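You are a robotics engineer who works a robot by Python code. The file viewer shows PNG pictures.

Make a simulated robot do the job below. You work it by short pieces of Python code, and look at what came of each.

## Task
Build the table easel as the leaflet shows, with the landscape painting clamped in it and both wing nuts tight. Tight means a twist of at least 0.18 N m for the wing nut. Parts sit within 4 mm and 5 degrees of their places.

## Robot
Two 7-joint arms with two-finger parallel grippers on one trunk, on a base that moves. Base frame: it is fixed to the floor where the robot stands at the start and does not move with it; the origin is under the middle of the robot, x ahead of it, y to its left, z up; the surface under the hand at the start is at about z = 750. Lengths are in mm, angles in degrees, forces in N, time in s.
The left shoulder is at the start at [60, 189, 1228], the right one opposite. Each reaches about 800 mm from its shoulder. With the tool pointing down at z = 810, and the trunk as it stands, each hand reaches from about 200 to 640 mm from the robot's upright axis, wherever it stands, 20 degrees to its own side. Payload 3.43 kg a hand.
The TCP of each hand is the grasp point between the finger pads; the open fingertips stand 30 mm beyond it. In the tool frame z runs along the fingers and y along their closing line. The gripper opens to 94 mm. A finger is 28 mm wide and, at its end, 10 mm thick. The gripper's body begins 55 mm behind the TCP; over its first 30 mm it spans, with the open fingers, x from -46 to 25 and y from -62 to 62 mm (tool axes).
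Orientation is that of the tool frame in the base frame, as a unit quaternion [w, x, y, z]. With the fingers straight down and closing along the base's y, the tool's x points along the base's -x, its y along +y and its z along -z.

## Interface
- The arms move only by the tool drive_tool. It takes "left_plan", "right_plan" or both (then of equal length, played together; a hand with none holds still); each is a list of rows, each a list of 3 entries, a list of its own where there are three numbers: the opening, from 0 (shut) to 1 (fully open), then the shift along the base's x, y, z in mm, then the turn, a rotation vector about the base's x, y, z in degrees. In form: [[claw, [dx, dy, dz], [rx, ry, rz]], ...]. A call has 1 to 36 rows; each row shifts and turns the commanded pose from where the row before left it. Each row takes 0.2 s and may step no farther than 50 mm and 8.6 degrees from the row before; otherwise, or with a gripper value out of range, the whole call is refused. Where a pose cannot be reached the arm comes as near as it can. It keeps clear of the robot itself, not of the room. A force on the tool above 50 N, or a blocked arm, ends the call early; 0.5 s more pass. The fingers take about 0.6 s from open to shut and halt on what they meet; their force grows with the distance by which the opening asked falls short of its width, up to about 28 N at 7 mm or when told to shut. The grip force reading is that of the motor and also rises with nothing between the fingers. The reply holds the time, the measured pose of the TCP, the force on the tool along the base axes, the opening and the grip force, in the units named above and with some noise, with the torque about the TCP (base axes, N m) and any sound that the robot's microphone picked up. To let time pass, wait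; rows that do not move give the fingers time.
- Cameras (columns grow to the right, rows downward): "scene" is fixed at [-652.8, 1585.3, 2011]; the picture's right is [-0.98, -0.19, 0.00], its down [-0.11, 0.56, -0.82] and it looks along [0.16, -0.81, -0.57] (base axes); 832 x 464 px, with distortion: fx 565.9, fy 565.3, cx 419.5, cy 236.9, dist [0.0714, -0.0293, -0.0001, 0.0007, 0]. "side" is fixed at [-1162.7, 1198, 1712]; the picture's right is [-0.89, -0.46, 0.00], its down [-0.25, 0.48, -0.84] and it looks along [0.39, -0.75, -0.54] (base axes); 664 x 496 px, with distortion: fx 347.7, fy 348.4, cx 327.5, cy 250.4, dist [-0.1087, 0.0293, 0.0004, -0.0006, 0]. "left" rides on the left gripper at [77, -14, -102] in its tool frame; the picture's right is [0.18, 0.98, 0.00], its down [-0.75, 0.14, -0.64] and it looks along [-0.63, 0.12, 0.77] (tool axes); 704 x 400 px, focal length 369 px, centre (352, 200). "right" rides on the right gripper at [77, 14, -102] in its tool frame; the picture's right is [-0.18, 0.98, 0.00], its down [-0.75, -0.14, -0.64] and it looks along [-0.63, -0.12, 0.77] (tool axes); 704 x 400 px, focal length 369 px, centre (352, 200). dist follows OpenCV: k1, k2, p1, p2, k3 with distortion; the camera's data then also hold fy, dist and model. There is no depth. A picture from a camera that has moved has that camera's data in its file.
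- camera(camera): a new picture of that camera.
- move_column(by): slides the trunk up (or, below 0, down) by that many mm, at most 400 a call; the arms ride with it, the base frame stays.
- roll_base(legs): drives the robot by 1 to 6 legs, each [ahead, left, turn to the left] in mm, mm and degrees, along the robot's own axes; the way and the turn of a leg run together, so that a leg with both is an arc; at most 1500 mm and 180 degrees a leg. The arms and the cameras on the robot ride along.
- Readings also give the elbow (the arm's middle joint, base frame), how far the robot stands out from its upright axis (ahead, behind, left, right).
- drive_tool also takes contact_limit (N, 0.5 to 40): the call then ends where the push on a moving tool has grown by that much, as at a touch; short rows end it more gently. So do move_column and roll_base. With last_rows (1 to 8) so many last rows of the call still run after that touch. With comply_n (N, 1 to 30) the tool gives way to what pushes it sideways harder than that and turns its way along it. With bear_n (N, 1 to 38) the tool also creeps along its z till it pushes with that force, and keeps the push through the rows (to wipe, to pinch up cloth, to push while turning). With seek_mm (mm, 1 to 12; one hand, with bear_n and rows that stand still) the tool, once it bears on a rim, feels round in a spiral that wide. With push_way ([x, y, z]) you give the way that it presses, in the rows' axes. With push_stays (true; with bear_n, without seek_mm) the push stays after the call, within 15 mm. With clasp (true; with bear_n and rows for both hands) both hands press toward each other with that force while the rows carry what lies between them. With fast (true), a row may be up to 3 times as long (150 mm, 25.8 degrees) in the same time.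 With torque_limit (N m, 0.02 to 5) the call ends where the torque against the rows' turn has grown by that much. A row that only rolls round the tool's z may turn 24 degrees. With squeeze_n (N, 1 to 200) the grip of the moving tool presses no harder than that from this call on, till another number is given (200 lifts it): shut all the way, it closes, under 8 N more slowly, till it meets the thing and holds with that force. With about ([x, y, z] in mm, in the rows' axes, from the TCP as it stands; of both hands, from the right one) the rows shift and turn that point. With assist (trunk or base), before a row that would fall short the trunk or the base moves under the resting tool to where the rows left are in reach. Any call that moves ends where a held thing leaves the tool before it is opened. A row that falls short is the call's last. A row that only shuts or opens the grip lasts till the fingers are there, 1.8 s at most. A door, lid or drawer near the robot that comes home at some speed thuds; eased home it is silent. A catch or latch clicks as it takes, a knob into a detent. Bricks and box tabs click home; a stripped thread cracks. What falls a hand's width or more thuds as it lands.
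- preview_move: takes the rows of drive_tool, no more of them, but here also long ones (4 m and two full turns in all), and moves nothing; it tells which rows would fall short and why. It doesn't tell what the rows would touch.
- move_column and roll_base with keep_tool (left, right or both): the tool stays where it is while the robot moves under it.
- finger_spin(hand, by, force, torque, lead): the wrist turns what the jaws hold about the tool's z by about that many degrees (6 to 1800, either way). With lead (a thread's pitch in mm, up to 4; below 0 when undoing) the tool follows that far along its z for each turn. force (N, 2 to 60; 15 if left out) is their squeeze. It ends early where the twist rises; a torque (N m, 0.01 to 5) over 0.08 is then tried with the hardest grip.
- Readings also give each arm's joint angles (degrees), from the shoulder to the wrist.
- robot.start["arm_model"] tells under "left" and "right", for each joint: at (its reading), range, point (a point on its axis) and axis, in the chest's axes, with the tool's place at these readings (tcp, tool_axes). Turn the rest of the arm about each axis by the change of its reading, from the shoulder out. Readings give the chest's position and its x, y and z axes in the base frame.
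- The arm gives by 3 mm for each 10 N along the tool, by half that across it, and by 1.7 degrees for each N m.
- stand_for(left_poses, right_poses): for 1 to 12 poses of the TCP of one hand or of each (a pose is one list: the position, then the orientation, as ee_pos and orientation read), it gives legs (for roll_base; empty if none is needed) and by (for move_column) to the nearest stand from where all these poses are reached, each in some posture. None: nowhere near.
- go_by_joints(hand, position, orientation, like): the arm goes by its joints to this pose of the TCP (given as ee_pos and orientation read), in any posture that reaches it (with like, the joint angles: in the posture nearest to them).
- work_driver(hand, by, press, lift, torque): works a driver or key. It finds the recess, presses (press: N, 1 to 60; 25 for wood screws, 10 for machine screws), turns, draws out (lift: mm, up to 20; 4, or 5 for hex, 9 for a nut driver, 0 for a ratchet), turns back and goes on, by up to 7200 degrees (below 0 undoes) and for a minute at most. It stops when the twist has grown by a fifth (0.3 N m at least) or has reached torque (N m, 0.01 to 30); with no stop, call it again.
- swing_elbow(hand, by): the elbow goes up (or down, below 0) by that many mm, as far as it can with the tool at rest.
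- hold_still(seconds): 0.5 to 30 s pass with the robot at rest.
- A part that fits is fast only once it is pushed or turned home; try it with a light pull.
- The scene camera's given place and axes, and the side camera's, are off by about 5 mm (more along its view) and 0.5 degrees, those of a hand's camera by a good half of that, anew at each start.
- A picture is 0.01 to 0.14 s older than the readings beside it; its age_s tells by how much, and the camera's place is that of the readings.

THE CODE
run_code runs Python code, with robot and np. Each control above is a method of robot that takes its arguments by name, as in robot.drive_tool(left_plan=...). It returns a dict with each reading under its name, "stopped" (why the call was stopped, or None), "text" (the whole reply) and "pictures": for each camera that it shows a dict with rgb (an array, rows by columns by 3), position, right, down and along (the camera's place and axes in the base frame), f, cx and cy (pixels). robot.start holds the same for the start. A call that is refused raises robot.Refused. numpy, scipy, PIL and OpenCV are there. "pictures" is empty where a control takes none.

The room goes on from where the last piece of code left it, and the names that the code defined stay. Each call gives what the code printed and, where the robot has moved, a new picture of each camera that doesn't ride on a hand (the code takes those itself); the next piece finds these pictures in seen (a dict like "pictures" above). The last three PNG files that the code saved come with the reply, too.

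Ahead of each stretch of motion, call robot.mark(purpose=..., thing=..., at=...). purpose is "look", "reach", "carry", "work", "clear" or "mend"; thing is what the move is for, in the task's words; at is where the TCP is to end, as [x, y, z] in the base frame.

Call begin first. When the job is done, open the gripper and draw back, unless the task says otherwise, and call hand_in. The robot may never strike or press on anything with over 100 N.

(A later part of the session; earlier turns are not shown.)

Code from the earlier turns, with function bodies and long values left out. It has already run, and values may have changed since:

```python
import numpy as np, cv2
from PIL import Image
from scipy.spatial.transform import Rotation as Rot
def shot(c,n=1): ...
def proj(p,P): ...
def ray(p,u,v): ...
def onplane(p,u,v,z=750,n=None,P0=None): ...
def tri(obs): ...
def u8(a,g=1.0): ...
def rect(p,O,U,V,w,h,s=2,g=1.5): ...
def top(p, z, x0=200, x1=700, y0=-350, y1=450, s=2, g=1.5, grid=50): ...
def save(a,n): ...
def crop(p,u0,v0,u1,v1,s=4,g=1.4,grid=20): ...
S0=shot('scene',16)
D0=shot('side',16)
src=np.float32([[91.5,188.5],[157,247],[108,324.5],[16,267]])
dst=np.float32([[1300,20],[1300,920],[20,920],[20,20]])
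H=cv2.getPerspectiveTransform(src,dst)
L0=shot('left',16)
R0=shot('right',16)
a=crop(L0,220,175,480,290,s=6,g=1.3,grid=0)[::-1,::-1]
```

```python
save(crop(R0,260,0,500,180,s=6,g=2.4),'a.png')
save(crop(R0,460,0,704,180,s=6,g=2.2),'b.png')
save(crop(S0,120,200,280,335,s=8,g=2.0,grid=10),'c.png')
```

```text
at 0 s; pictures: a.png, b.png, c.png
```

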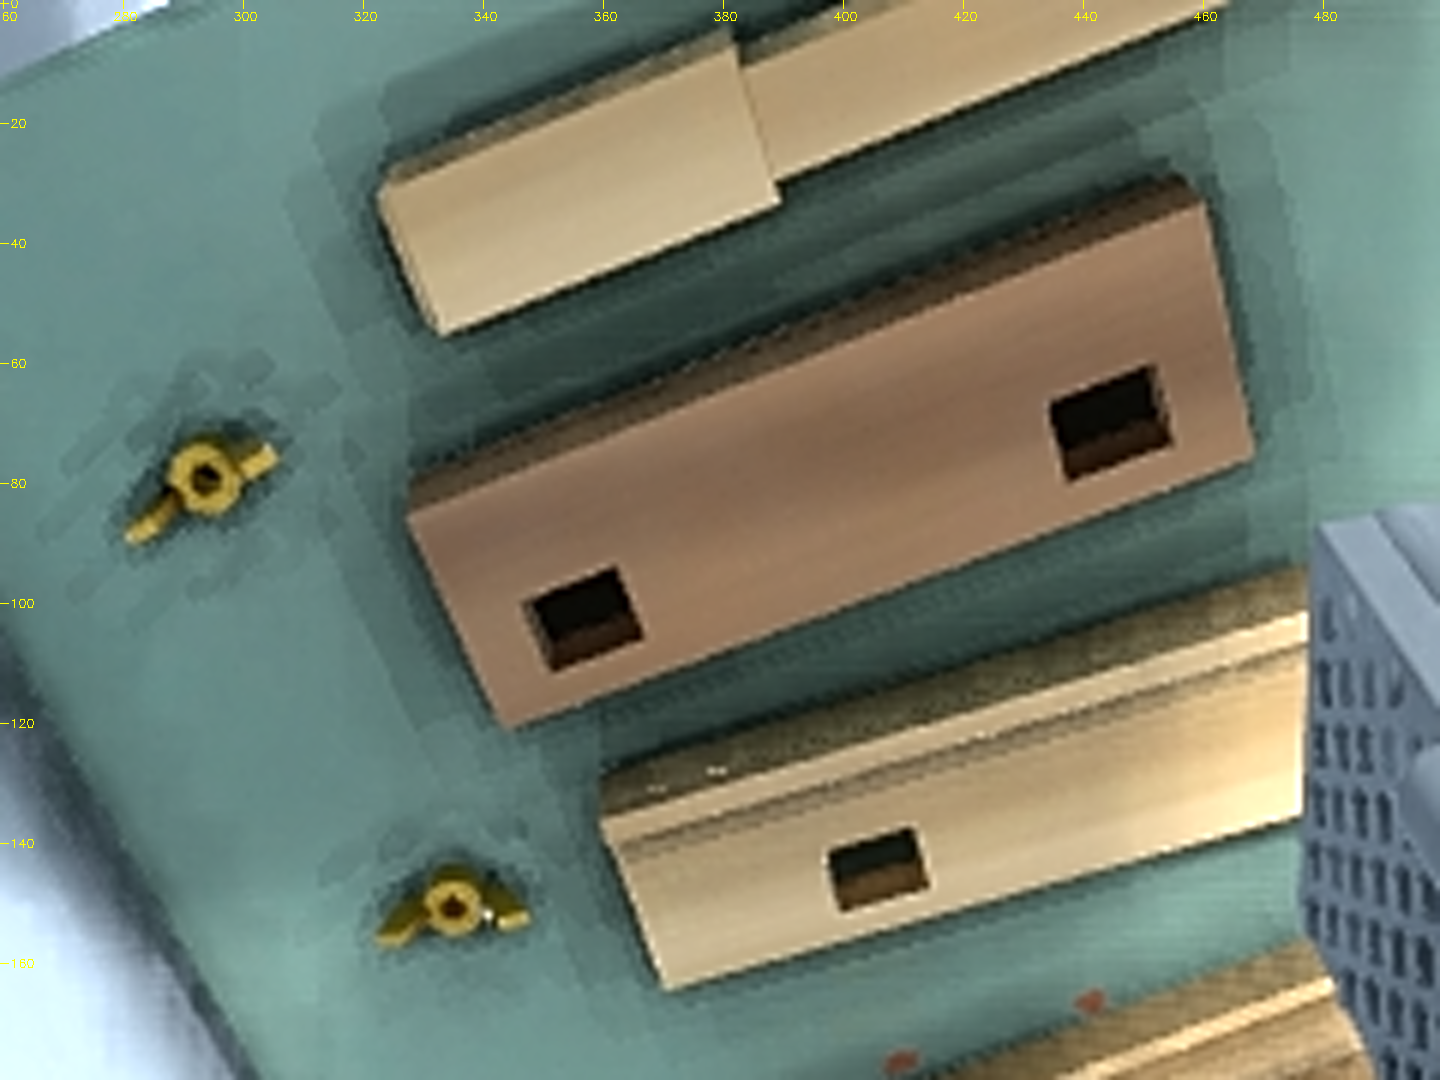

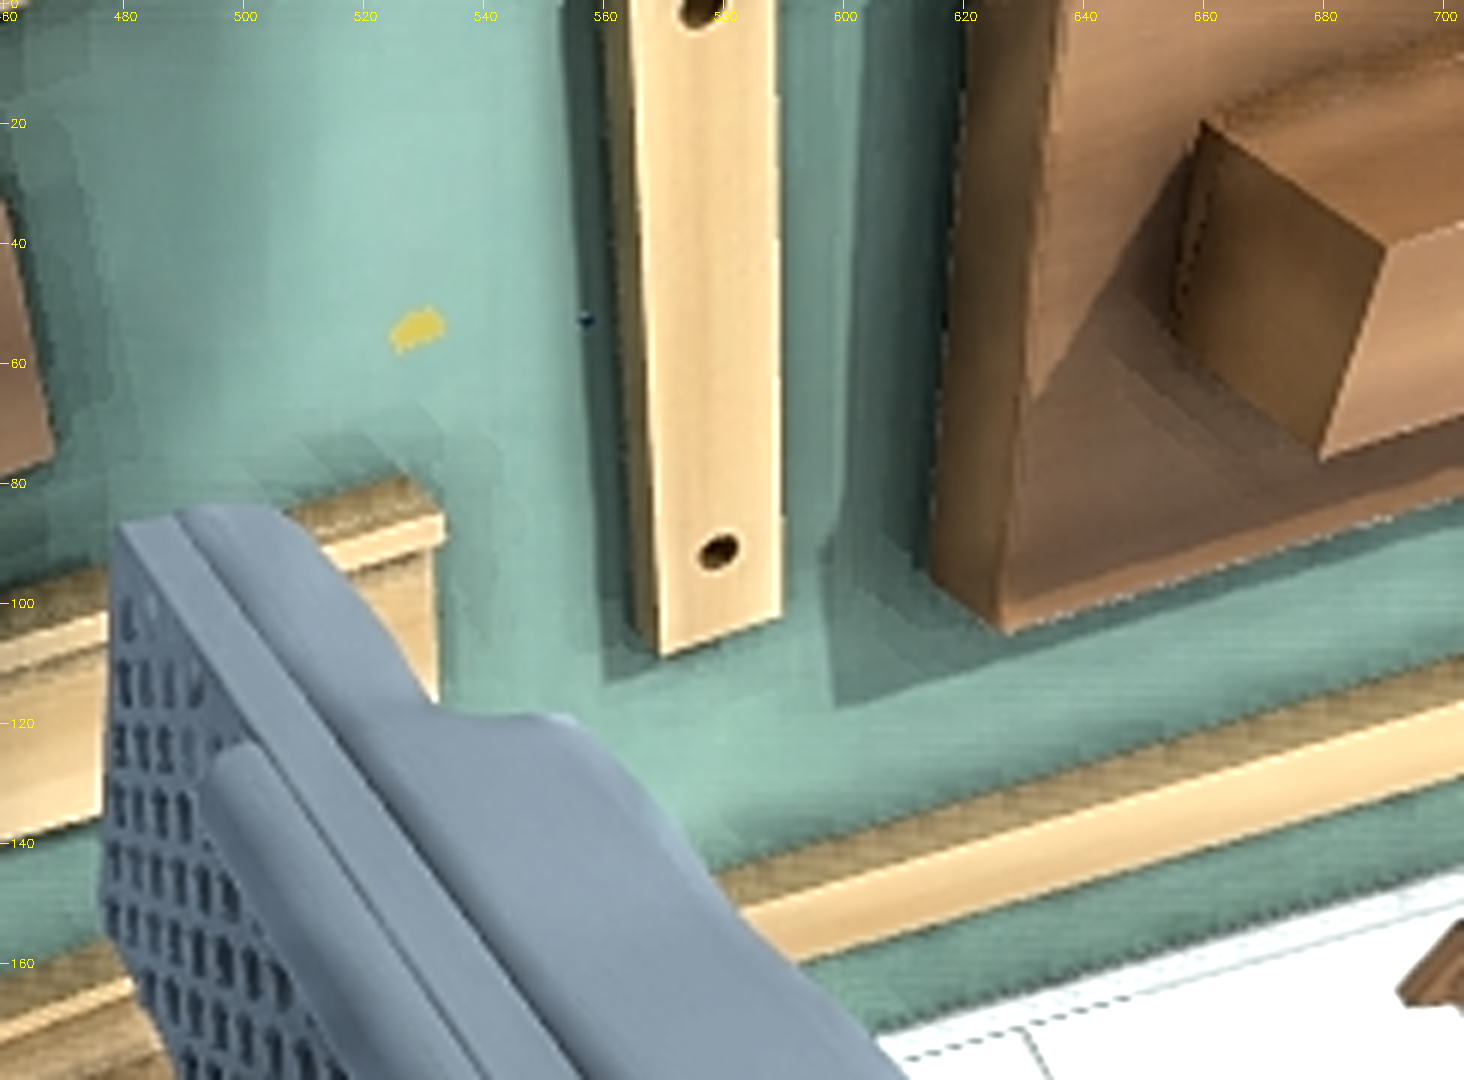

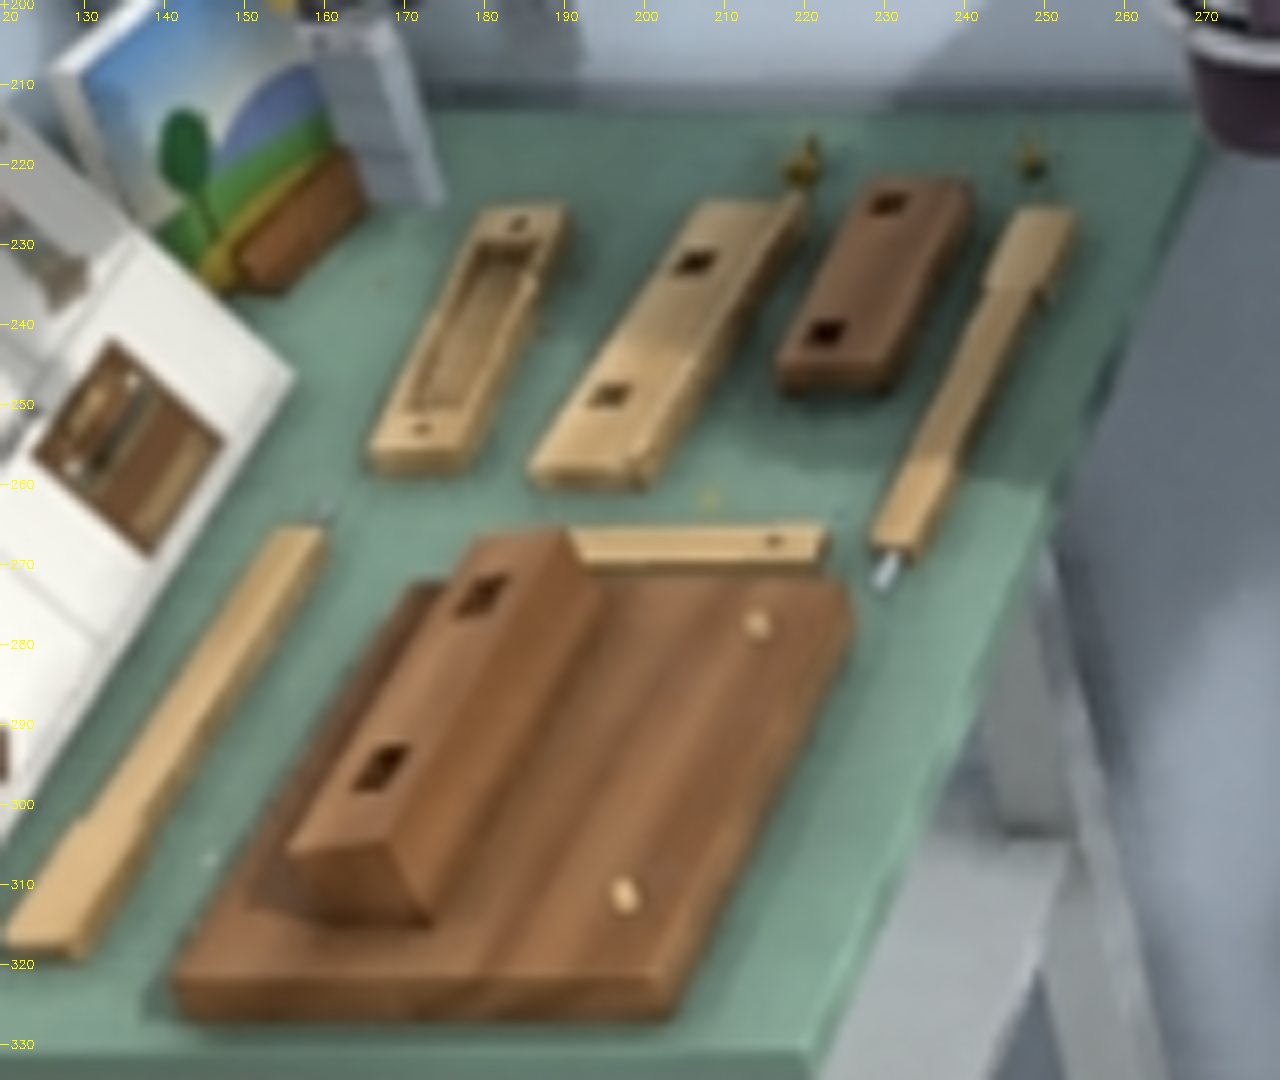

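```python
def cc(u0,v0,s): return lambda x,y:(u0+x/s-.5,v0+y/s-.5)
Lb=cc(300,0,5);Lc=cc(0,0,5);Ra=cc(260,0,6);Rb=cc(460,0,6);Sc=cc(120,200,8)
F={
'blk_tfr':dict(L=Lb(207,204),R=Rb(1388,247),S=Sc(567,527)),
'blk_tbr':dict(L=Lb(210,409),R=Rb(1320,461),S=Sc(472,537)),
'blk_bfr':dict(L=Lb(210,88),R=Rb(1202,118)),
'blk_tfl':dict(L=Lb(1347,203),S=Sc(388,840)),
'blk_tbl':dict(L=Lb(1255,411),S=Sc(288,852)),
'plate_br':dict(L=Lb(110,541),R=Rb(1004,634),S=Sc(413,582)),
'plate_bl':dict(L=Lb(1213,540),S=Sc(172,977)),
'sockR':dict(L=Lb(454.5,312),S=Sc(482,594)),
'sockL':dict(L=Lb(1054,312.5),S=Sc(381,767)),
'bar_hole':dict(L=Lc(1403,386),R=Rb(718,551)),
'bar_c1':dict(L=Lc(1366,475),R=Rb(664,657)),
'bar_c2':dict(L=Lc(1468,470),R=Rb(783,615)),
'bar_hole2':dict(R=Rb(698,8),S=Sc(773,541)),
'yellow':dict(L=Lc(1127,62),R=Rb(417,329),S=Sc(711,497)),
'red1':dict(L=Lc(508,603),R=Ra(901,1062)),
'red2':dict(L=Lc(700,600),R=Ra(1090,1002)),
'white':dict(L=Lb(719,612),S=Sc(210,858)),
'ledh1':dict(L=Lc(330,329),R=Ra(826,852)),
'ledh2':dict(L=Lc(428,332),R=Ra(915,826)),
'ledh3':dict(L=Lc(460,409),R=Ra(931,886)),
'ledh4':dict(L=Lc(362,405),R=Ra(841,912)),
'ledhR':dict(L=Lc(395,369),R=Ra(878,869),S=Sc(693,263)),
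'ledhL':dict(L=Lc(899,388),S=Sc(610,394)),
'led_br':dict(L=Lc(176,430),R=Ra(667,992)),
'lip_fr':dict(L=Lc(30,197),R=Ra(600,820)),
'lip_fl':dict(L=Lc(1116,241),R=Rb(443,511)),
'clamp_bl':dict(L=Lc(700,33),R=Ra(1255,457),S=Sc(778,362)),
'clamphR':dict(R=Ra(584,619),S=Sc(887,204)),
'clamphL':dict(R=Ra(1111,423),S=Sc(825,331)),
'trayhR':dict(L=Lc(447,745),R=(809/2-.5,404/2-.5),S=Sc(517,223)),
'tray_fr':dict(L=Lc(347,685),R=(781/2-.5,392/2-.5)),
'tray_br':dict(L=Lc(436,818),R=(802/2-.5,429/2-.5)),
'nut1':dict(R=Ra(206,479),S=Sc(1033,160)),
'nut2':dict(R=Ra(453,907),S=Sc(801,168)),
}
C=dict(L=L0,R=R0,S=S0)
th=np.radians(10); 
for k,o in F.items():
    ks=[c for c in 'LR' if c in o]
    if len(ks)<2: ks=list(o)
    X,res=tri([(C[c],*o[c]) for c in ks])
    print(k,ks,X.round(1),res, (proj(S0,X)[0]-o['S']).round(1) if 'S' in o else '')
```

```text
blk_tfr ['L', 'R'] [430.5 227.2 832. ] [[-0.1, 0.2], [0.1, -0.2]] [-6.8  0.7]
blk_tbr ['L', 'R'] [469.1 234.  826.5] [[-0.2, 0.6], [0.2, -0.6]] [-6.2  0.6]
blk_bfr ['L', 'R'] [423.3 225.6 783.7] [[0.1, -0.4], [-0.1, 0.4]] 
blk_tfl ['L', 'S'] [384.7 415.4 832.1] [[-0.3, -12.1], [-3.4, -0.5]] [-3.4 -0.5]
blk_tbl ['L', 'S'] [423.1 422.6 826.9] [[-0.3, -10.5], [-3.3, -0.7]] [-3.3 -0.7]
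plate_br ['L', 'R'] [520.1 219.  783.8] [[-0.1, 0.2], [0.0, -0.2]] [-7.1  0.5]
plate_bl ['L', 'S'] [463.8 454.8 784.6] [[-0.3, -9.2], [-3.4, -0.9]] [-3.4 -0.9]
sockR ['L', 'S'] [430.7 269.5 833.4] [[-2.1, -11.4], [-3.2, -0.4]] [-3.2 -0.4]
sockL ['L', 'S'] [411.9 375.2 831.4] [[-0.8, -11.1], [-3.2, -0.5]] [-3.2 -0.5]
bar_hole ['L', 'R'] [501.3 169.  764.4] [[-0.1, 0.2], [0.0, -0.2]] 
bar_c1 ['L', 'R'] [523.6 162.  765.2] [[-0.1, 0.4], [0.1, -0.3]] 
bar_c2 ['L', 'R'] [518.1 184.8 765.3] [[-0.1, 0.4], [0.1, -0.4]] 
bar_hole2 ['R', 'S'] [383.4 137.8 769.9] [[-2.7, -8.7], [-2.7, -0.7]] [-2.7 -0.7]
yellow ['L', 'R'] [448.7 107.5 751.3] [[0.0, -0.1], [-0.0, 0.1]] [-6.5  1.9]
red1 ['L', 'R'] [604.6 -48.9 750. ] [[-0.1, 0.5], [-0.0, -0.4]] 
red2 ['L', 'R'] [594.4  -1.3 750.6] [[-0.1, 0.4], [-0.0, -0.3]] 
white ['L', 'S'] [513.5 363.8 758.4] [[-0.6, -7.8], [-3.0, -0.8]] [-3.  -0.8]
ledh1 ['L', 'R'] [531.8 -61.5 764.2] [[-0.0, 0.1], [-0.0, -0.1]] 
ledh2 ['L', 'R'] [528.8 -40.9 764. ] [[-0.0, 0.2], [0.0, -0.2]] 
ledh3 ['L', 'R'] [545.7 -38.6 763.8] [[0.0, 0.0], [-0.0, 0.0]] 
ledh4 ['L', 'R'] [548.7 -59.8 764. ] [[0.0, 0.1], [-0.0, -0.0]] 
ledhR ['L', 'R'] [538.7 -50.2 764. ] [[-0.0, 0.1], [-0.0, -0.0]] [-5.9  1.7]
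ledhL ['L', 'S'] [506.2  59.5 776. ] [[-5.1, -10.3], [-3.3, -0.0]] [-3.3 -0. ]
led_br ['L', 'R'] [ 563.2 -103.1  763.9] [[-0.1, 0.4], [-0.0, -0.3]] 
lip_fr ['L', 'R'] [ 511.5 -110.5  769.1] [[0.0, 0.0], [-0.0, 0.0]] 
lip_fl ['L', 'R'] [478.8 109.2 770.6] [[-0.1, 0.3], [0.0, -0.2]] 
clamp_bl ['L', 'R'] [453.1  31.7 771.5] [[0.0, -0.0], [-0.0, 0.0]] [-6.8  2.3]
clamphR ['R', 'S'] [ 447.4 -106.6  784.5] [[-3.1, -6.6], [-2.3, -0.6]] [-2.3 -0.6]
clamphL ['R', 'S'] [426.7  -1.4 783.5] [[-2.9, -7.5], [-2.4, -0.7]] [-2.4 -0.7]
trayhR ['L', 'R'] [638.1 -62.6 767.3] [[-0.1, 0.3], [-0.0, -0.3]] [-6.2  1.6]
tray_fr ['L', 'R'] [623.9 -82.6 766.3] [[0.1, -0.2], [0.0, 0.2]] 
tray_br ['L', 'R'] [661.6 -70.6 768.5] [[-0.1, 0.5], [-0.0, -0.4]] 
nut1 ['R', 'S'] [ 410.1 -178.4  768.3] [[-5.0, -7.7], [-2.7, -0.3]] [-2.7 -0.3]
nut2 ['R', 'S'] [ 516.5 -148.5  771.5] [[-2.4, -5.9], [-2.1, -0.8]] [-2.1 -0.8]
at 0 s; pictures: none, as the robot has not moved
```

```python
from scipy.optimize import least_squares
Dc=cc(40,165,8)
Dobs={'blk_tfr':Dc(843,497),'blk_tfl':Dc(630,657),'blk_tbl':Dc(592,650),'sockR':Dc(775,527),'sockL':Dc(657,608),'plate_bl':Dc(523,715),'ledhR':Dc(1075,380),'ledhL':Dc(973,444),'clamphR':Dc(1192,360),'clamphL':Dc(1107,426),'nut1':Dc(1300,350),'nut2':Dc(1170,340)}
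for k in Dobs: F[k]['D']=Dobs[k]
F['dowL']=dict(S=Sc(622,888),D=Dc(758,707)); F['dowR']=dict(S=Sc(757,620),D=Dc(940,573))
C['D']=D0
def corr(p,x):
    q=dict(p); B=np.stack([p['right'],p['down'],p['along']],1)
    U,_,Vt=np.linalg.svd(B);B=U@Vt
    q['position']=p['position']+B@x[:3]
    B2=B@Rot.from_rotvec(np.radians(x[3:6])).as_matrix()
    q['right'],q['down'],q['along']=B2.T; return q
keys=list(F); X0=np.array([tri([(C[c],*F[k][c]) for c in F[k]])[0] for k in keys])
def fun(x):
    cs={c:corr(C[c],x[6*i:6*i+6]) for i,c in enumerate('LRSD')}
    P=x[24:].reshape(-1,3); r=[]
    for k,X in zip(keys,P):
        for c,uv in F[k].items(): r+=list((proj(cs[c],X)[0]-uv)/(0.35 if c in 'LR' else 0.5))
        if k in('yellow','red1','red2','white'): r.append((X[2]-750.3)/1.0)
    sg=np.array([2,2,3,.3,.3,.3]*2+[5,5,10,.5,.5,.5]*2)
    return np.r_[r,x[:24]/sg]
s=least_squares(fun,np.r_[np.zeros(24),X0.ravel()],loss='soft_l1')
print(s.x[:24].reshape(4,6).round(2), s.cost)
CAL=dict(zip(['left','right','scene','side'],s.x[:24].reshape(4,6)))
PT=dict(zip(keys,s.x[24:].reshape(-1,3)))
for k in keys: print(k,PT[k].round(1))
S1=corr(S0,CAL['scene']);D1=corr(D0,CAL['side'])
save(crop(S0,140,290,440,464,s=5,g=2.4),'a.png')
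save(crop(D0,80,220,320,400,s=6,g=2.0),'b.png')
save(crop(S0,110,160,200,250,s=10,g=2.0,grid=10),'c.png')
```

```text
[[-0.43  0.1  -1.5   0.16 -0.02 -0.12]
 [ 0.39 -0.45  1.99  0.01 -0.12 -0.35]
 [-1.06 -0.42 -1.09 -0.31 -0.46  0.37]
 [ 0.52  0.45 -3.24 -0.27  0.3   0.33]] 13.970405336918887
blk_tfr [430.3 226.2 828. ]
blk_tbr [469.2 233.2 822.3]
blk_bfr [422.8 224.4 779.8]
blk_tfl [392.7 423.  827.8]
blk_tbl [431.7 430.  822.6]
plate_br [520.1 218.  780. ]
plate_bl [473.4 462.5 780. ]
sockR [440.7 273.9 827. ]
sockL [420.3 381.6 827. ]
bar_hole [501.  167.3 761.5]
bar_c1 [523.3 160.4 762.5]
bar_c2 [517.9 183.4 762.1]
bar_hole2 [393.9 143.1 761.4]
yellow [447.9 105.4 749.9]
red1 [603.1 -50.2 750.4]
red2 [593.2  -2.9 750.4]
white [525.3 370.  750.5]
ledh1 [530.4 -62.9 765.2]
ledh2 [527.5 -42.4 764.6]
ledh3 [544.5 -40.  764.4]
ledh4 [547.4 -61.1 764.9]
ledhR [537.4 -51.7 764.7]
ledhL [520.5  58.  766. ]
led_br [ 561.5 -104.   765.3]
lip_fr [ 510.  -111.5  770.8]
lip_fl [478.1 107.2 768.9]
clamp_bl [452.1  29.7 771.3]
clamphR [ 461.9 -106.6  772.1]
clamphL [439.6   1.6 772.7]
trayhR [636.4 -63.6 768. ]
tray_fr [622.4 -83.5 767.5]
tray_br [659.7 -71.4 769.3]
nut1 [ 424.8 -179.4  756.3]
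nut2 [ 535.6 -150.9  755.7]
dowL [318.4 396.2 792.1]
dowR [352.8 225.4 787.8]
at 0 s; pictures: a.png, b.png, c.png
```

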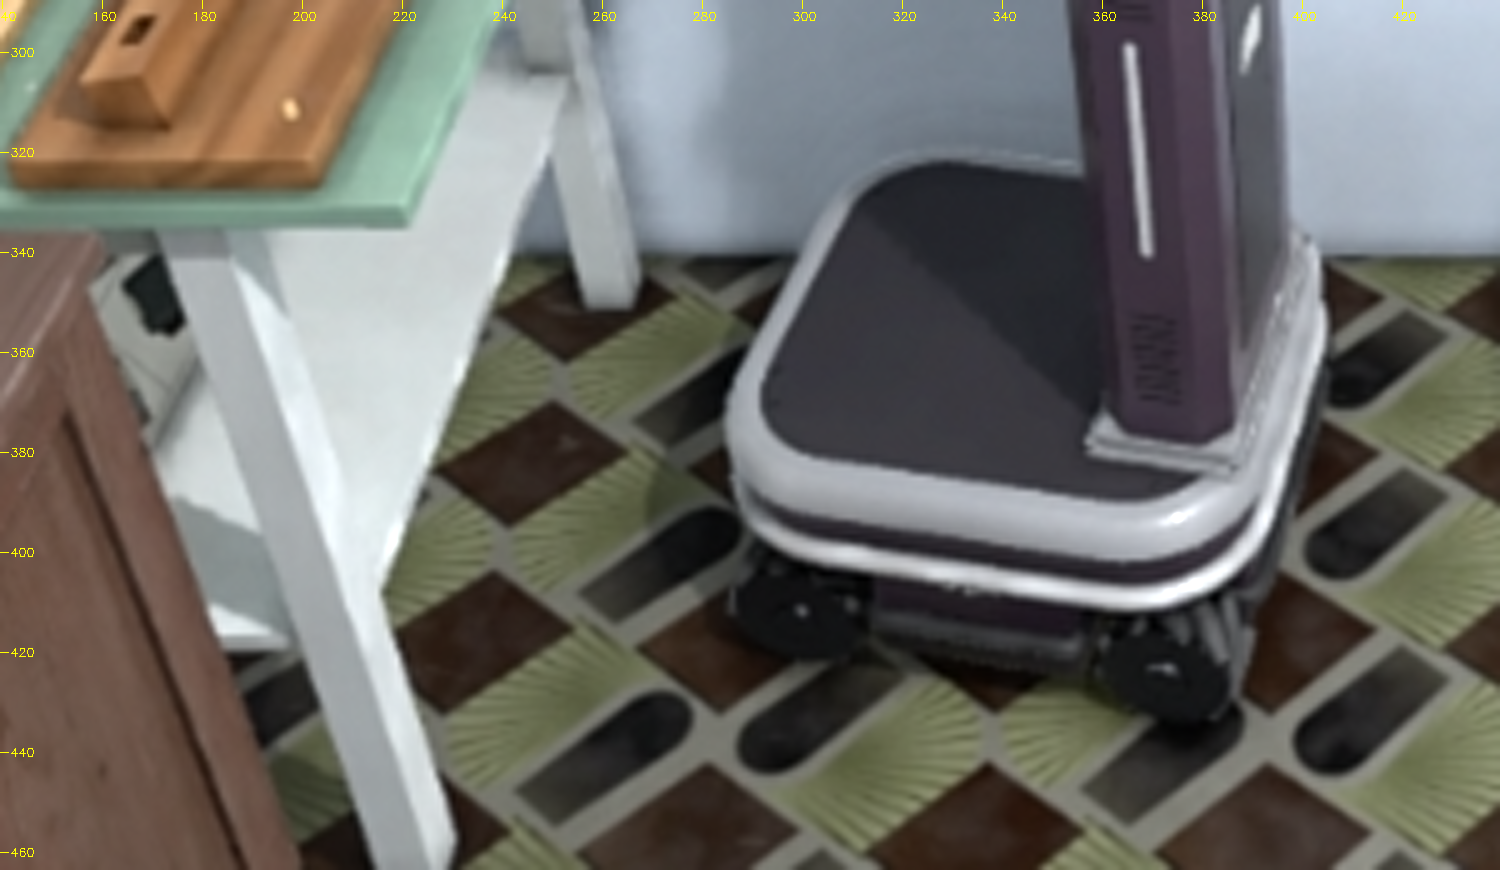

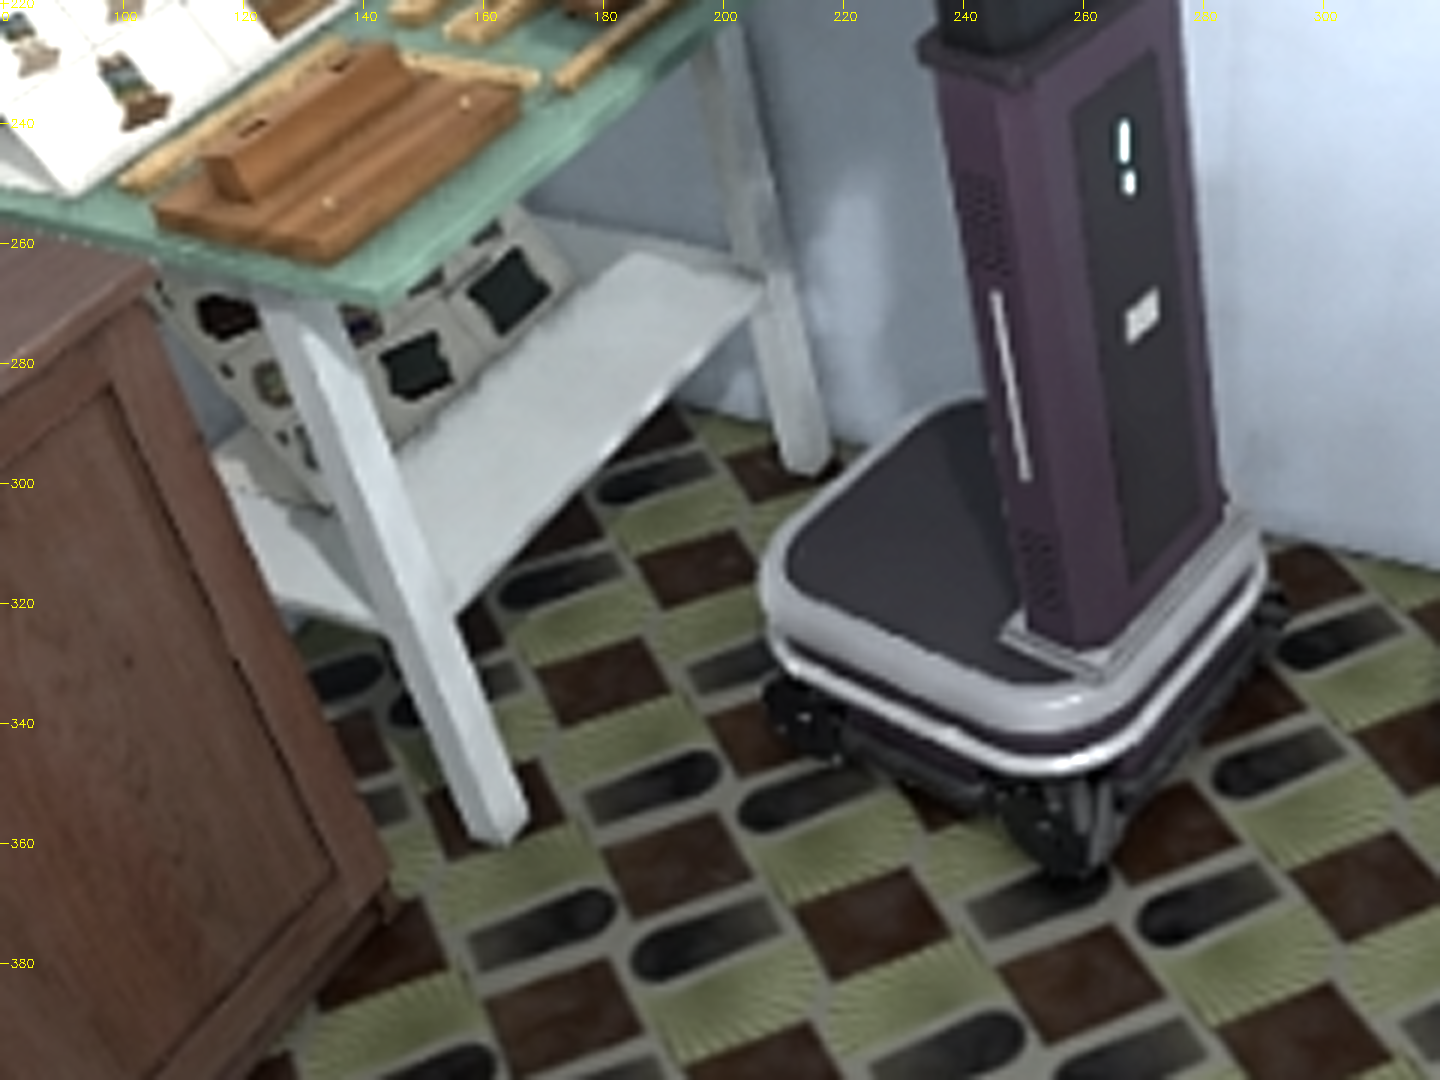

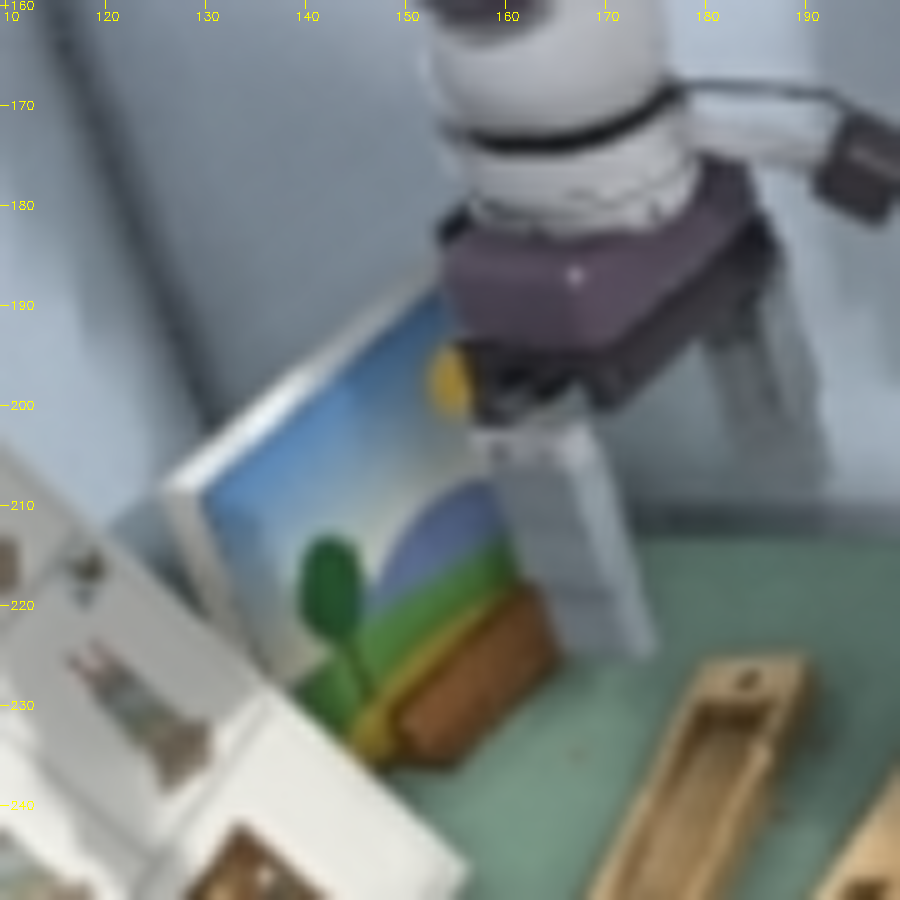

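```python
L1=corr(L0,CAL['left']);R1=corr(R0,CAL['right'])
ang=np.radians(10.75); e1=np.array([np.cos(ang),np.sin(ang),0]); e2=np.array([-np.sin(ang),np.cos(ang),0]); ez=np.array([0,0,1.])
def E(P): P=np.array(P); return np.array([P@e1,P@e2,P[2]]).round(1)
Sa=cc(140,290,5); Db=cc(80,220,6); Sd=cc(110,160,10)
for n,P in dict(legR=onplane(S1,*Sa(635,308),0),legL=onplane(D1,*Db(508,845),0),legL2=onplane(D1,*Db(528,815),0),wall1=onplane(S1,*Sa(700,255),0),wall2=onplane(S1,*Sa(1450,255),0),
  tabFL=onplane(S1,*Sa(412,207),750),tabFR=onplane(R1,222,36,750),cab=onplane(D1,*Db(395,920),0),tabBL=onplane(S1,39,330,750),
  baseF=onplane(S1,*Sa(735,390),250),baseF2=onplane(S1,*Sa(850,200),250),
  hold1=onplane(R1,385,243,770),hold2=onplane(R1,443,235,770),pbl=onplane(R1,474,243,755),pbr=onplane(R1,359,257,755),
  lf=onplane(R1,483,209,750),lfL=onplane(S1,108,324.5,750)).items(): print(n,P.round(0),E(P))
X,res=tri([(S1,*Sd(200,497)),(D1,*Dc(743,216))]);print('ptl',X,E(X),res)
X,res=tri([(S1,91.5,188.5),(D1,*Dc(578,80))]);print('leaf tr',X,E(X),res)
save(crop(R0,340,190,520,290,s=8,g=2.6),'a.png')
save(crop(L0,0,180,120,320,s=6,g=1.6),'b.png')
```

```text
legR [ 472. -169.    0.] [ 432.6 -254.2    0. ]
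legL [367. 433.   0.] [441.3 357.2   0. ]
legL2 [379. 395.  -0.] [445.9 317.1  -0. ]
wall1 [ 439. -247.    0.] [ 385.4 -324.5    0. ]
wall2 [-287. -382.    0.] [-353.5 -322.2    0. ]
tabFL [227. 429. 750.] [303.  379.3 750. ]
tabFR [ 362. -249.  750.] [ 309.4 -312.2  750. ]
cab [395. 557.   0.] [492.3 473.7   0. ]
tabBL [787. 525. 750.] [871.  368.8 750. ]
baseF [214. 120. 250.] [232.9  77.5 250. ]
baseF2 [ 200. -106.  250.] [ 177.  -141.8  250. ]
hold1 [ 721. -104.  770.] [ 688.7 -236.2  770. ]
hold2 [718.  -7. 770.] [ 704.5 -140.7  770. ]
pbl [764.  48. 755.] [759.1 -95.1 755. ]
pbr [ 765. -156.  755.] [ 722.3 -295.5  755. ]
lf [690.  62. 750.] [689.6 -68.2 750. ]
lfL [594. 466. 750.] [670.1 346.6 750. ]
ptl [758.72807617  38.13677934 898.62821329] [ 752.5 -104.1  898.6] [[-0.0, 0.3], [0.1, -0.2]]
leaf tr [ 823.77599265   96.45255079 1015.74419665] [ 827.3  -58.9 1015.7] [[0.1, -0.6], [-0.1, 0.3]]
at 0 s; pictures: a.png, b.png
```

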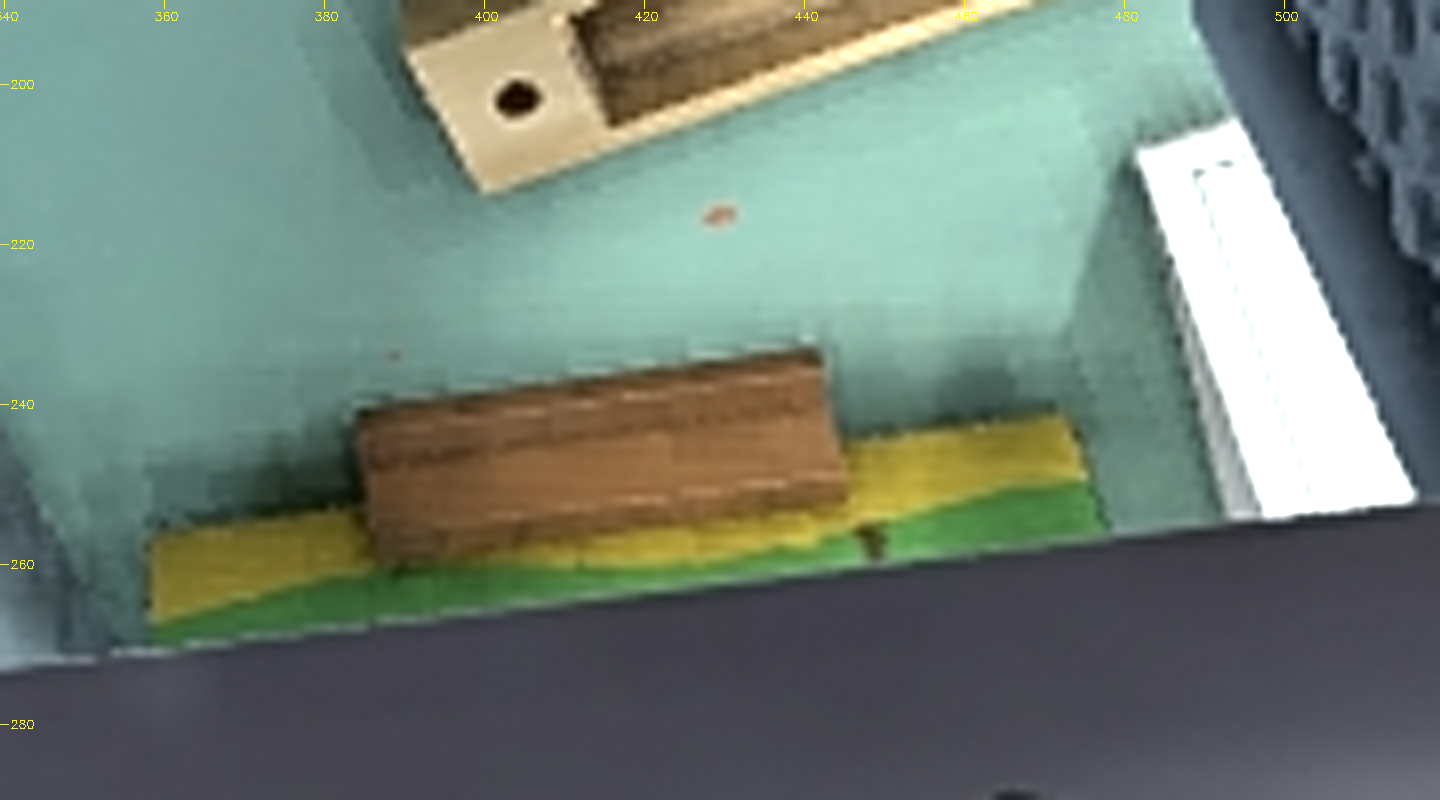

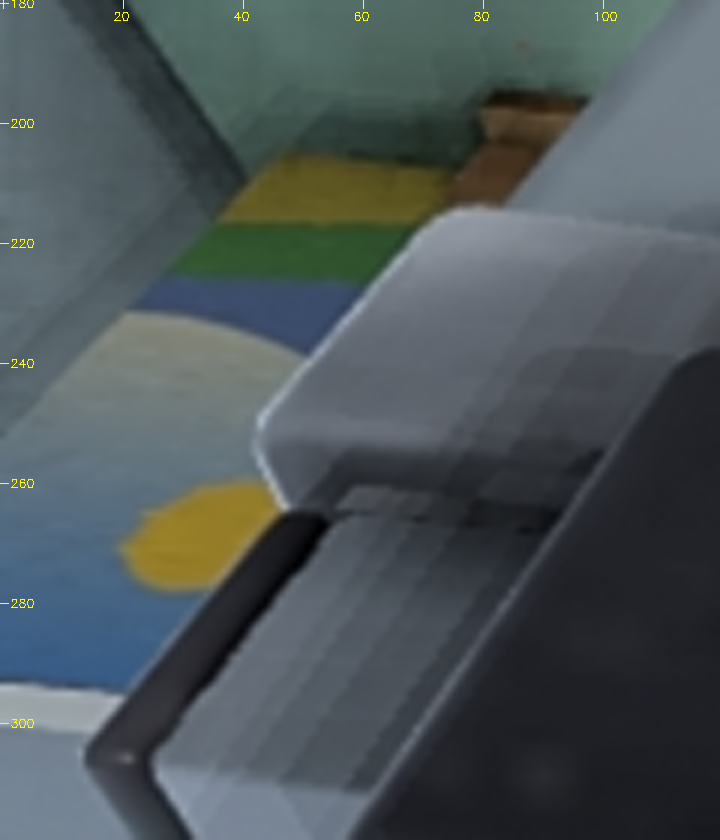

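```python
AM=robot.start['arm_model']
RE=np.stack([e1,e2,ez],1)   # E -> base
def W(P): return RE@np.array(P,float)
def frame(z,x):
    z=np.array(z,float);z/=np.linalg.norm(z);x=np.array(x,float);x=x-z*(x@z);x/=np.linalg.norm(x);return np.stack([x,np.cross(z,x),z],1)
def q2R(q): return Rot.from_quat([q[1],q[2],q[3],q[0]]).as_matrix()
def R2q(R): q=Rot.from_matrix(R).as_quat(); return [float(q[3]),float(q[0]),float(q[1]),float(q[2])]
def rv(v): return Rot.from_rotvec(np.radians(v)).as_matrix()
def lg(R): return np.degrees(Rot.from_matrix(R).as_rotvec())
def fk(h,q,allp=False):
    m=AM[h];R=np.eye(3);t=np.zeros(3);pts=[]
    for i in range(7):
        p=np.array(m['point'][i]);a=np.array(m['axis'][i]);a=a/np.linalg.norm(a)
        pts.append(R@p+t)
        Ri=cv2.Rodrigues(a*np.radians(q[i]-m['at'][i]))[0]
        t=t+R@(p-Ri@p);R=R@Ri
    P=R@np.array(m['tcp'])+t;Rt=R@np.array(m['tool_axes']).T
    return (P,Rt,pts) if allp else (P,Rt)
def ik(h,P,R,q0=None,tries=1):
    rg=np.array(AM[h]['range']);mid=rg.mean(1);hw=(rg[:,1]-rg[:,0])/2;best=None
    rng=np.random.default_rng(0)
    for k in range(tries):
        s0=np.array(q0 if q0 is not None else AM[h]['at'],float) if k==0 else mid+hw*rng.uniform(-.8,.8,7)
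        def f(q):
            p,r=fk(h,q);return np.r_[p-P,3*np.degrees(cv2.Rodrigues(r@R.T)[0].ravel()),0.6*((q-mid)/hw)**3]
        s=least_squares(f,np.clip(s0,rg[:,0]+.1,rg[:,1]-.1),bounds=(rg[:,0],rg[:,1]),max_nfev=60)
        if best is None or s.cost<best.cost-1e-3: best=s
    q=best.x;return q,np.linalg.norm(best.fun[:6]),np.min(np.minimum(q-rg[:,0],rg[:,1]-q))
la=np.radians(8); U=np.array([np.sin(la),0,np.cos(la)]); NB=np.array([np.cos(la),0,-np.sin(la)]); Y=np.array([0,1.,0]); Z=np.array([0,0,1.]); X_=np.array([1.,0,0])
b=np.radians(30)
poses={
'R tray':('right',[606,-100,782],frame(-Z,-Y)),
'R trayput':('right',[387,243,812],frame(-Z,-Y)),
'R postB':('right',[357,-50,780],frame(-Z*np.cos(b)-Y*np.sin(b),Y)),
'R postBput':('right',[480,186,910],frame(NB*np.cos(b)-U*np.sin(b),U)),
'L postB':('left',[357,-50,780],frame(-Z*np.cos(b)-Y*np.sin(b),Y)),
'L postBput':('left',[480,186,910],frame(NB*np.cos(b)-U*np.sin(b),U)),
'L postA':('left',[620,200,780],frame(-Z*np.cos(b)+Y*np.sin(b),-Y)),
'R postA':('right',[620,200,780],frame(-Z*np.cos(b)+Y*np.sin(b),-Y)),
'L postAput':('left',[480,296,910],frame(NB*np.cos(b)-U*np.sin(b),U)),
'R postAput':('right',[480,296,910],frame(NB*np.cos(b)-U*np.sin(b),U)),
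'R ledge':('right',[520,-170,780],frame(-Z*np.cos(b)+Y*np.sin(b),-Y)),
'R ledgeup':('right',[510,160,1110],frame(-U*np.cos(b)+Y*np.sin(b),-Y)),
'R ledgedn':('right',[480,160,880],frame(-U*np.cos(b)+Y*np.sin(b),-Y)),
'L ledge':('left',[520,-20,780],frame(-Z*np.cos(b)-Y*np.sin(b),Y)),
'L ledgeup':('left',[510,320,1110],frame(-U*np.cos(b)-Y*np.sin(b),Y)),
'L ledgedn':('left',[480,320,880],frame(-U*np.cos(b)-Y*np.sin(b),Y)),
'R paint':('right',[745,-200,915],frame(-Z,-Y)),
'R paintup':('right',[745,-200,960],frame(-Z,-Y)),
'R paintput':('right',[495,241,1040],frame(-U,-Y)),
'R clamp':('right',[433,-135,785],frame(-Z,-Y)),
'R clampput':('right',[510,241,1110],frame(-U,-Y)),
'L bar':('left',[468,69,780],frame(-Z,-X_)),
'L barput':('left',[520,241,1110],frame(-U,Y)),
'R nut1':('right',[384,-255,782],frame(-Z,Y)),
'R nut2':('right',[498,-248,782],frame(-Z,Y)),
'R nutput':('right',[522,296,1110],frame(-U,-Y)),
}
def evalstand(bx,by,hd,cz,names=None,tries=3):
    Rc=rv([0,0,hd]);c=np.array([bx,by,cz])
    for k,(h,P,R) in poses.items():
        if names and k not in names: continue
        q,err,mg=ik(h,Rc.T@(np.array(P)-c),Rc.T@R,tries=tries)
        print(f'{k:12s} err {err:5.1f} margin {mg:5.1f}',q.round(0))
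evalstand(80,50,20,1227)
```

```text
R tray       err   0.0 margin  40.1 [ 19.  74.  14.  79.  -0.  13. -89.]
R trayput    err   0.0 margin  40.5 [-42.  68.  15.  86.   0.  12. -28.]
R postB      err   0.0 margin  43.0 [-26.  71.  29. 104.  87. -21.  53.]
R postBput   err   0.0 margin   4.5 [ -48.   42.   51.   83. -109.   51.   -5.]
L postB      err   0.0 margin  20.1 [ -54.   51.   75.   36.   91.   24. -143.]
L postBput   err   8.9 margin   0.0 [ -34.   77.  -12.  135.   11.  -72. -172.]
L postA      err  24.1 margin  13.7 [-35. 116. -12.  20. 148. -63. -60.]
R postA      err   0.0 margin  42.5 [  -6.   85.   16.   50. -117.  -30.   59.]
L postAput   err   3.7 margin   0.0 [ -8.  14.  95.  62. 164.  43.   4.]
R postAput   err   0.0 margin  23.7 [-54.  52.  46.  57.  94. -49. 148.]
R ledge      err   0.0 margin  41.4 [  47.   74.   20.   82. -123.  -32.    6.]
R ledgeup    err   0.0 margin  34.3 [  -6.   26.    8.  110. -130.  -41.   78.]
R ledgedn    err   0.0 margin  52.9 [ -8.  51.  29.  94. -85. -30.  27.]
L ledge      err   0.0 margin  21.2 [ -40.   89.   10.   50.   58.   34. -120.]
L ledgeup    err   0.0 margin  10.2 [   1.   46.    3.   77. -154.  -75.   60.]
L ledgedn    err   0.0 margin  15.7 [   2.   66.   17.   68. -148.  -53.   45.]
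R paint      err   0.0 margin   2.9 [  30.   79.   -1.   50.   -0.   52. -100.]
R paintup    err   0.0 margin   0.5 [  30.   72.   -0.   54.   -0.   55. -100.]
R paintput   err   0.0 margin   4.6 [-27.  49.  -0.  87.   8.  50. -48.]
R clamp      err   0.0 margin  41.2 [ 27.  49.  54.  91.   0. -14. -97.]
R clampput   err  11.4 margin   0.0 [-26.  47. -12.  93.   7.  55. -48.]
L bar        err   0.0 margin  35.6 [-44.  77.  14.  70.   0.  19.  24.]
L barput     err  13.2 margin   0.0 [-21.  45. -12.  96.   0.  55. -89.]
R nut1       err   0.0 margin  43.1 [ 59.  61.  34. 104.   0. -20.  51.]
R nut2       err   0.0 margin  54.3 [45. 60. 36. 84. -6.  1. 71.]
R nutput     err  25.1 margin   0.0 [-29.  52. -12.  83.   7.  55. -44.]
at 0 s; pictures: none, as the robot has not moved
```

```python
poses['R bar']=('right',[468,69,780],frame(-Z,-X_))
poses['R barput']=('right',[520,241,1110],frame(-U,-Y))
names=[k for k in poses if k[0]=='R']
for st in [(110,60,25,1330),(110,90,30,1340)]:
    print(st); evalstand(*st,names=names,tries=3)
```

```text
(110, 60, 25, 1330)
R tray       err   0.0 margin  44.6 [ 27.  89.  19.  66.  -1.   6. -92.]
R trayput    err   0.0 margin  40.5 [-41.  85.  14.  77.   1.   3. -24.]
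R postB      err   0.0 margin  49.4 [-26.  95.  23.  91.  75. -19.  70.]
R postBput   err   0.0 margin   8.3 [ -50.   84.    8.  102.   65.  -57. -164.]
R postA      err   0.0 margin  37.8 [  -1.  103.   14.   40. -107.  -28.   49.]
R postAput   err   0.0 margin  12.9 [-54.  71.  43.  50.  92. -51. 159.]
R ledge      err   0.0 margin  38.5 [  59.   95.   16.   68. -125.  -31.    2.]
R ledgeup    err   0.0 margin  31.1 [  -1.   32.   19.  116. -101.  -31.   43.]
R ledgedn    err   0.0 margin  46.4 [ -4.  74.  20.  95. -61. -34.  -0.]
R paint      err   0.0 margin  15.6 [  38.   85.    6.   49.   -0.   39. -103.]
R paintup    err   0.0 margin  15.9 [  38.   77.    5.   59.   -0.   39. -103.]
R paintput   err   0.0 margin  22.5 [-24.  49.  16.  88.  11.  32. -50.]
R clamp      err   0.0 margin  45.8 [  39.   75.   49.   78.    0.  -22. -105.]
R clampput   err   0.0 margin  14.3 [-23.  45.   6.  94.   9.  41. -49.]
R nut1       err   0.0 margin  53.9 [ 75.  83.  31.  87.   0. -22.  40.]
R nut2       err   0.0 margin  58.7 [57. 80. 36. 68.  1. -4. 56.]
R nutput     err   0.0 margin   6.1 [-26.  55.   0.  81.   8.  49. -45.]
R bar        err   0.0 margin  49.1 [-10.  86.  23.  83.   0. -12.  35.]
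R barput     err   0.0 margin  13.2 [-22.  47.   5.  93.   9.  42. -50.]
(110, 90, 30, 1340)
R tray       err   0.0 margin  43.6 [ 39.  91.  18.  67.  -1.   5. -98.]
R trayput    err   0.0 margin  44.6 [-35.  84.  19.  83.  -0.  -5. -24.]
R postB      err   0.0 margin  54.9 [-14.  97.  29.  89.  60. -25.  80.]
R postBput   err   0.0 margin  11.7 [ -45.   71.   40.   87.   63.  -58. -160.]
R postA      err   0.0 margin  33.3 [  9. 104.   7.  53. -96. -28.  31.]
R postAput   err   0.0 margin  13.2 [-50.  62.  70.  32.  93. -51. 159.]
R ledge      err   0.0 margin  26.4 [  71.   97.   18.   59. -138.  -34.    8.]
R ledgeup    err   0.0 margin  34.7 [  10.   23.   34.  112. -102.  -31.   37.]
R ledgedn    err   0.0 margin  49.6 [  8.  75.  24.  97. -60. -36. -10.]
R paint      err   0.0 margin  16.4 [  48.   89.    0.   52.   -0.   39. -108.]
R paintup    err   0.0 margin  16.2 [  48.   79.    5.   58.   -0.   39. -108.]
R paintput   err   0.0 margin  29.8 [-17.  45.  21.  95.  14.  25. -56.]
R clamp      err   0.0 margin  43.9 [  57.   76.   51.   73.    0.  -20. -117.]
R clampput   err   0.0 margin  20.5 [-15.  37.  17.  98.  10.  35. -53.]
R nut1       err   0.0 margin  40.4 [ 89.  83.  33.  79.   0. -15.  31.]
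R nut2       err   0.0 margin  56.0 [70. 84. 31. 66.  5. -1. 45.]
R nutput     err   0.0 margin  14.0 [-19.  48.   5.  91.   9.  41. -48.]
R bar        err   0.0 margin  59.4 [  2.  84.  33.  79.   0. -16.  28.]
R barput     err   0.0 margin  19.6 [-14.  39.  14.  98.  10.  35. -54.]
at 0 s; pictures: none, as the robot has not moved
```

```python
robot.mark(purpose='reach',thing='tray',at=[614,15,785])
r=robot.move_column(by=110); print(r['stopped'])
r=robot.roll_base(legs=[[125,72.5,40.7]]); print(r['text']); LAST=r
```

```text
None
time: 4.3
left_ee_pos: [251.5, 550.5, 1173.6]
left_orientation: [-0.001, -0.346, 0.938, 0.0]
left_contact_force: [-0.7, 0.3, 0.2]
left_torque: [0.03, 0.0, 0.02]
left_opening: 93.9
left_grasp_force: 0.0
left_joint angles: [7.2, 18.9, 19.4, 109.7, 0.0, 32.0, -7.2]
left_elbow: [134.2, 424.6, 1592.1]
right_ee_pos: [405.8, 259.8, 1213.4]
right_orientation: [-0.001, -0.345, 0.939, -0.001]
right_contact_force: [0.6, -0.1, 0.0]
right_torque: [0.02, 0.0, -0.02]
right_opening: 93.9
right_grasp_force: 0.1
right_joint angles: [-20.1, 7.4, 17.1, 122.3, 0.0, 33.4, 20.1]
right_elbow: [316.7, 105.7, 1627.7]
trunk travel left (down, up): [-910.0, 80.0]
robot x, y, heading: [94.6, 110.0, 40.7]
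stands out: [455.0, 253.0, 294.0, 273.0]
chest position: [92.4, 109.4, 1337.2]
chest axes: [[0.7613, 0.6484, -0.0008], [-0.6484, 0.7613, 0.0003], [0.0008, 0.0003, 1.0]]
at 4 s; pictures: scene, side
```

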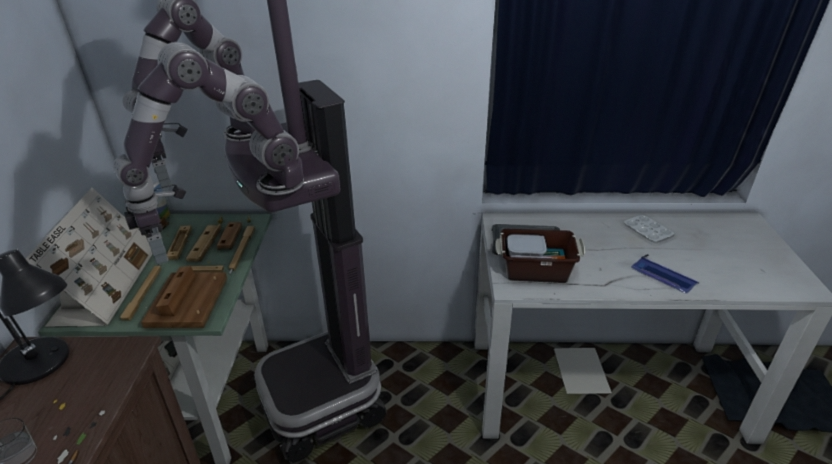

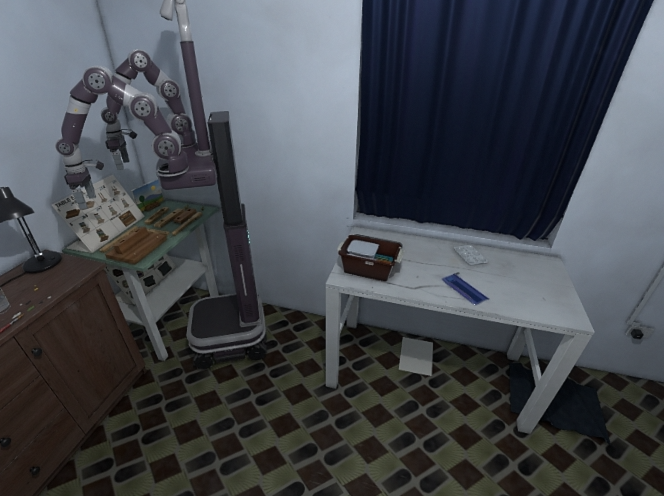

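```python
def shot(c,n=6):
    acc=0;ps=[]
    for i in range(n):
        p=robot.camera(camera=c)['pictures'][c]; acc=acc+p['rgb'].astype(np.float32); ps.append(p)
    p=dict(p); p['rgb']=acc/n; p['cam']=c
    for k in ['position','right','down','along']: p[k]=np.mean([q[k] for q in ps],0)
    p['sd']=np.std([q['position'] for q in ps],0)
    return p
for p,c in [(L0,'left'),(R0,'right'),(S0,'scene'),(D0,'side')]: p['cam']=c
def cal(p): return corr(p,CAL[p['cam']])
La=shot('left',8);Ra1=shot('right',8);print(La['sd'],Ra1['sd'],Ra1['position'])
def full(p,s=2,g=1.5,pts=None):
    im=crop(p,0,0,p['rgb'].shape[1],p['rgb'].shape[0],s,g,grid=50)
    if pts is not None:
        for u,v in proj(cal(p),pts): 
            if abs(u)<2000 and abs(v)<2000: cv2.drawMarker(im,(int((u+.5)*s),int((v+.5)*s)),(255,0,0),cv2.MARKER_CROSS,9,1)
    return im
save(full(La,pts=list(PT.values())),'a.png');save(full(Ra1,g=1.7,pts=list(PT.values())),'b.png')
```

```text
[2.84217094e-14 5.68434189e-14 0.00000000e+00] [0.00000000e+00 2.84217094e-14 0.00000000e+00] [ 338.8  222.2 1315.8]
at 4 s; pictures: a.png, b.png
```

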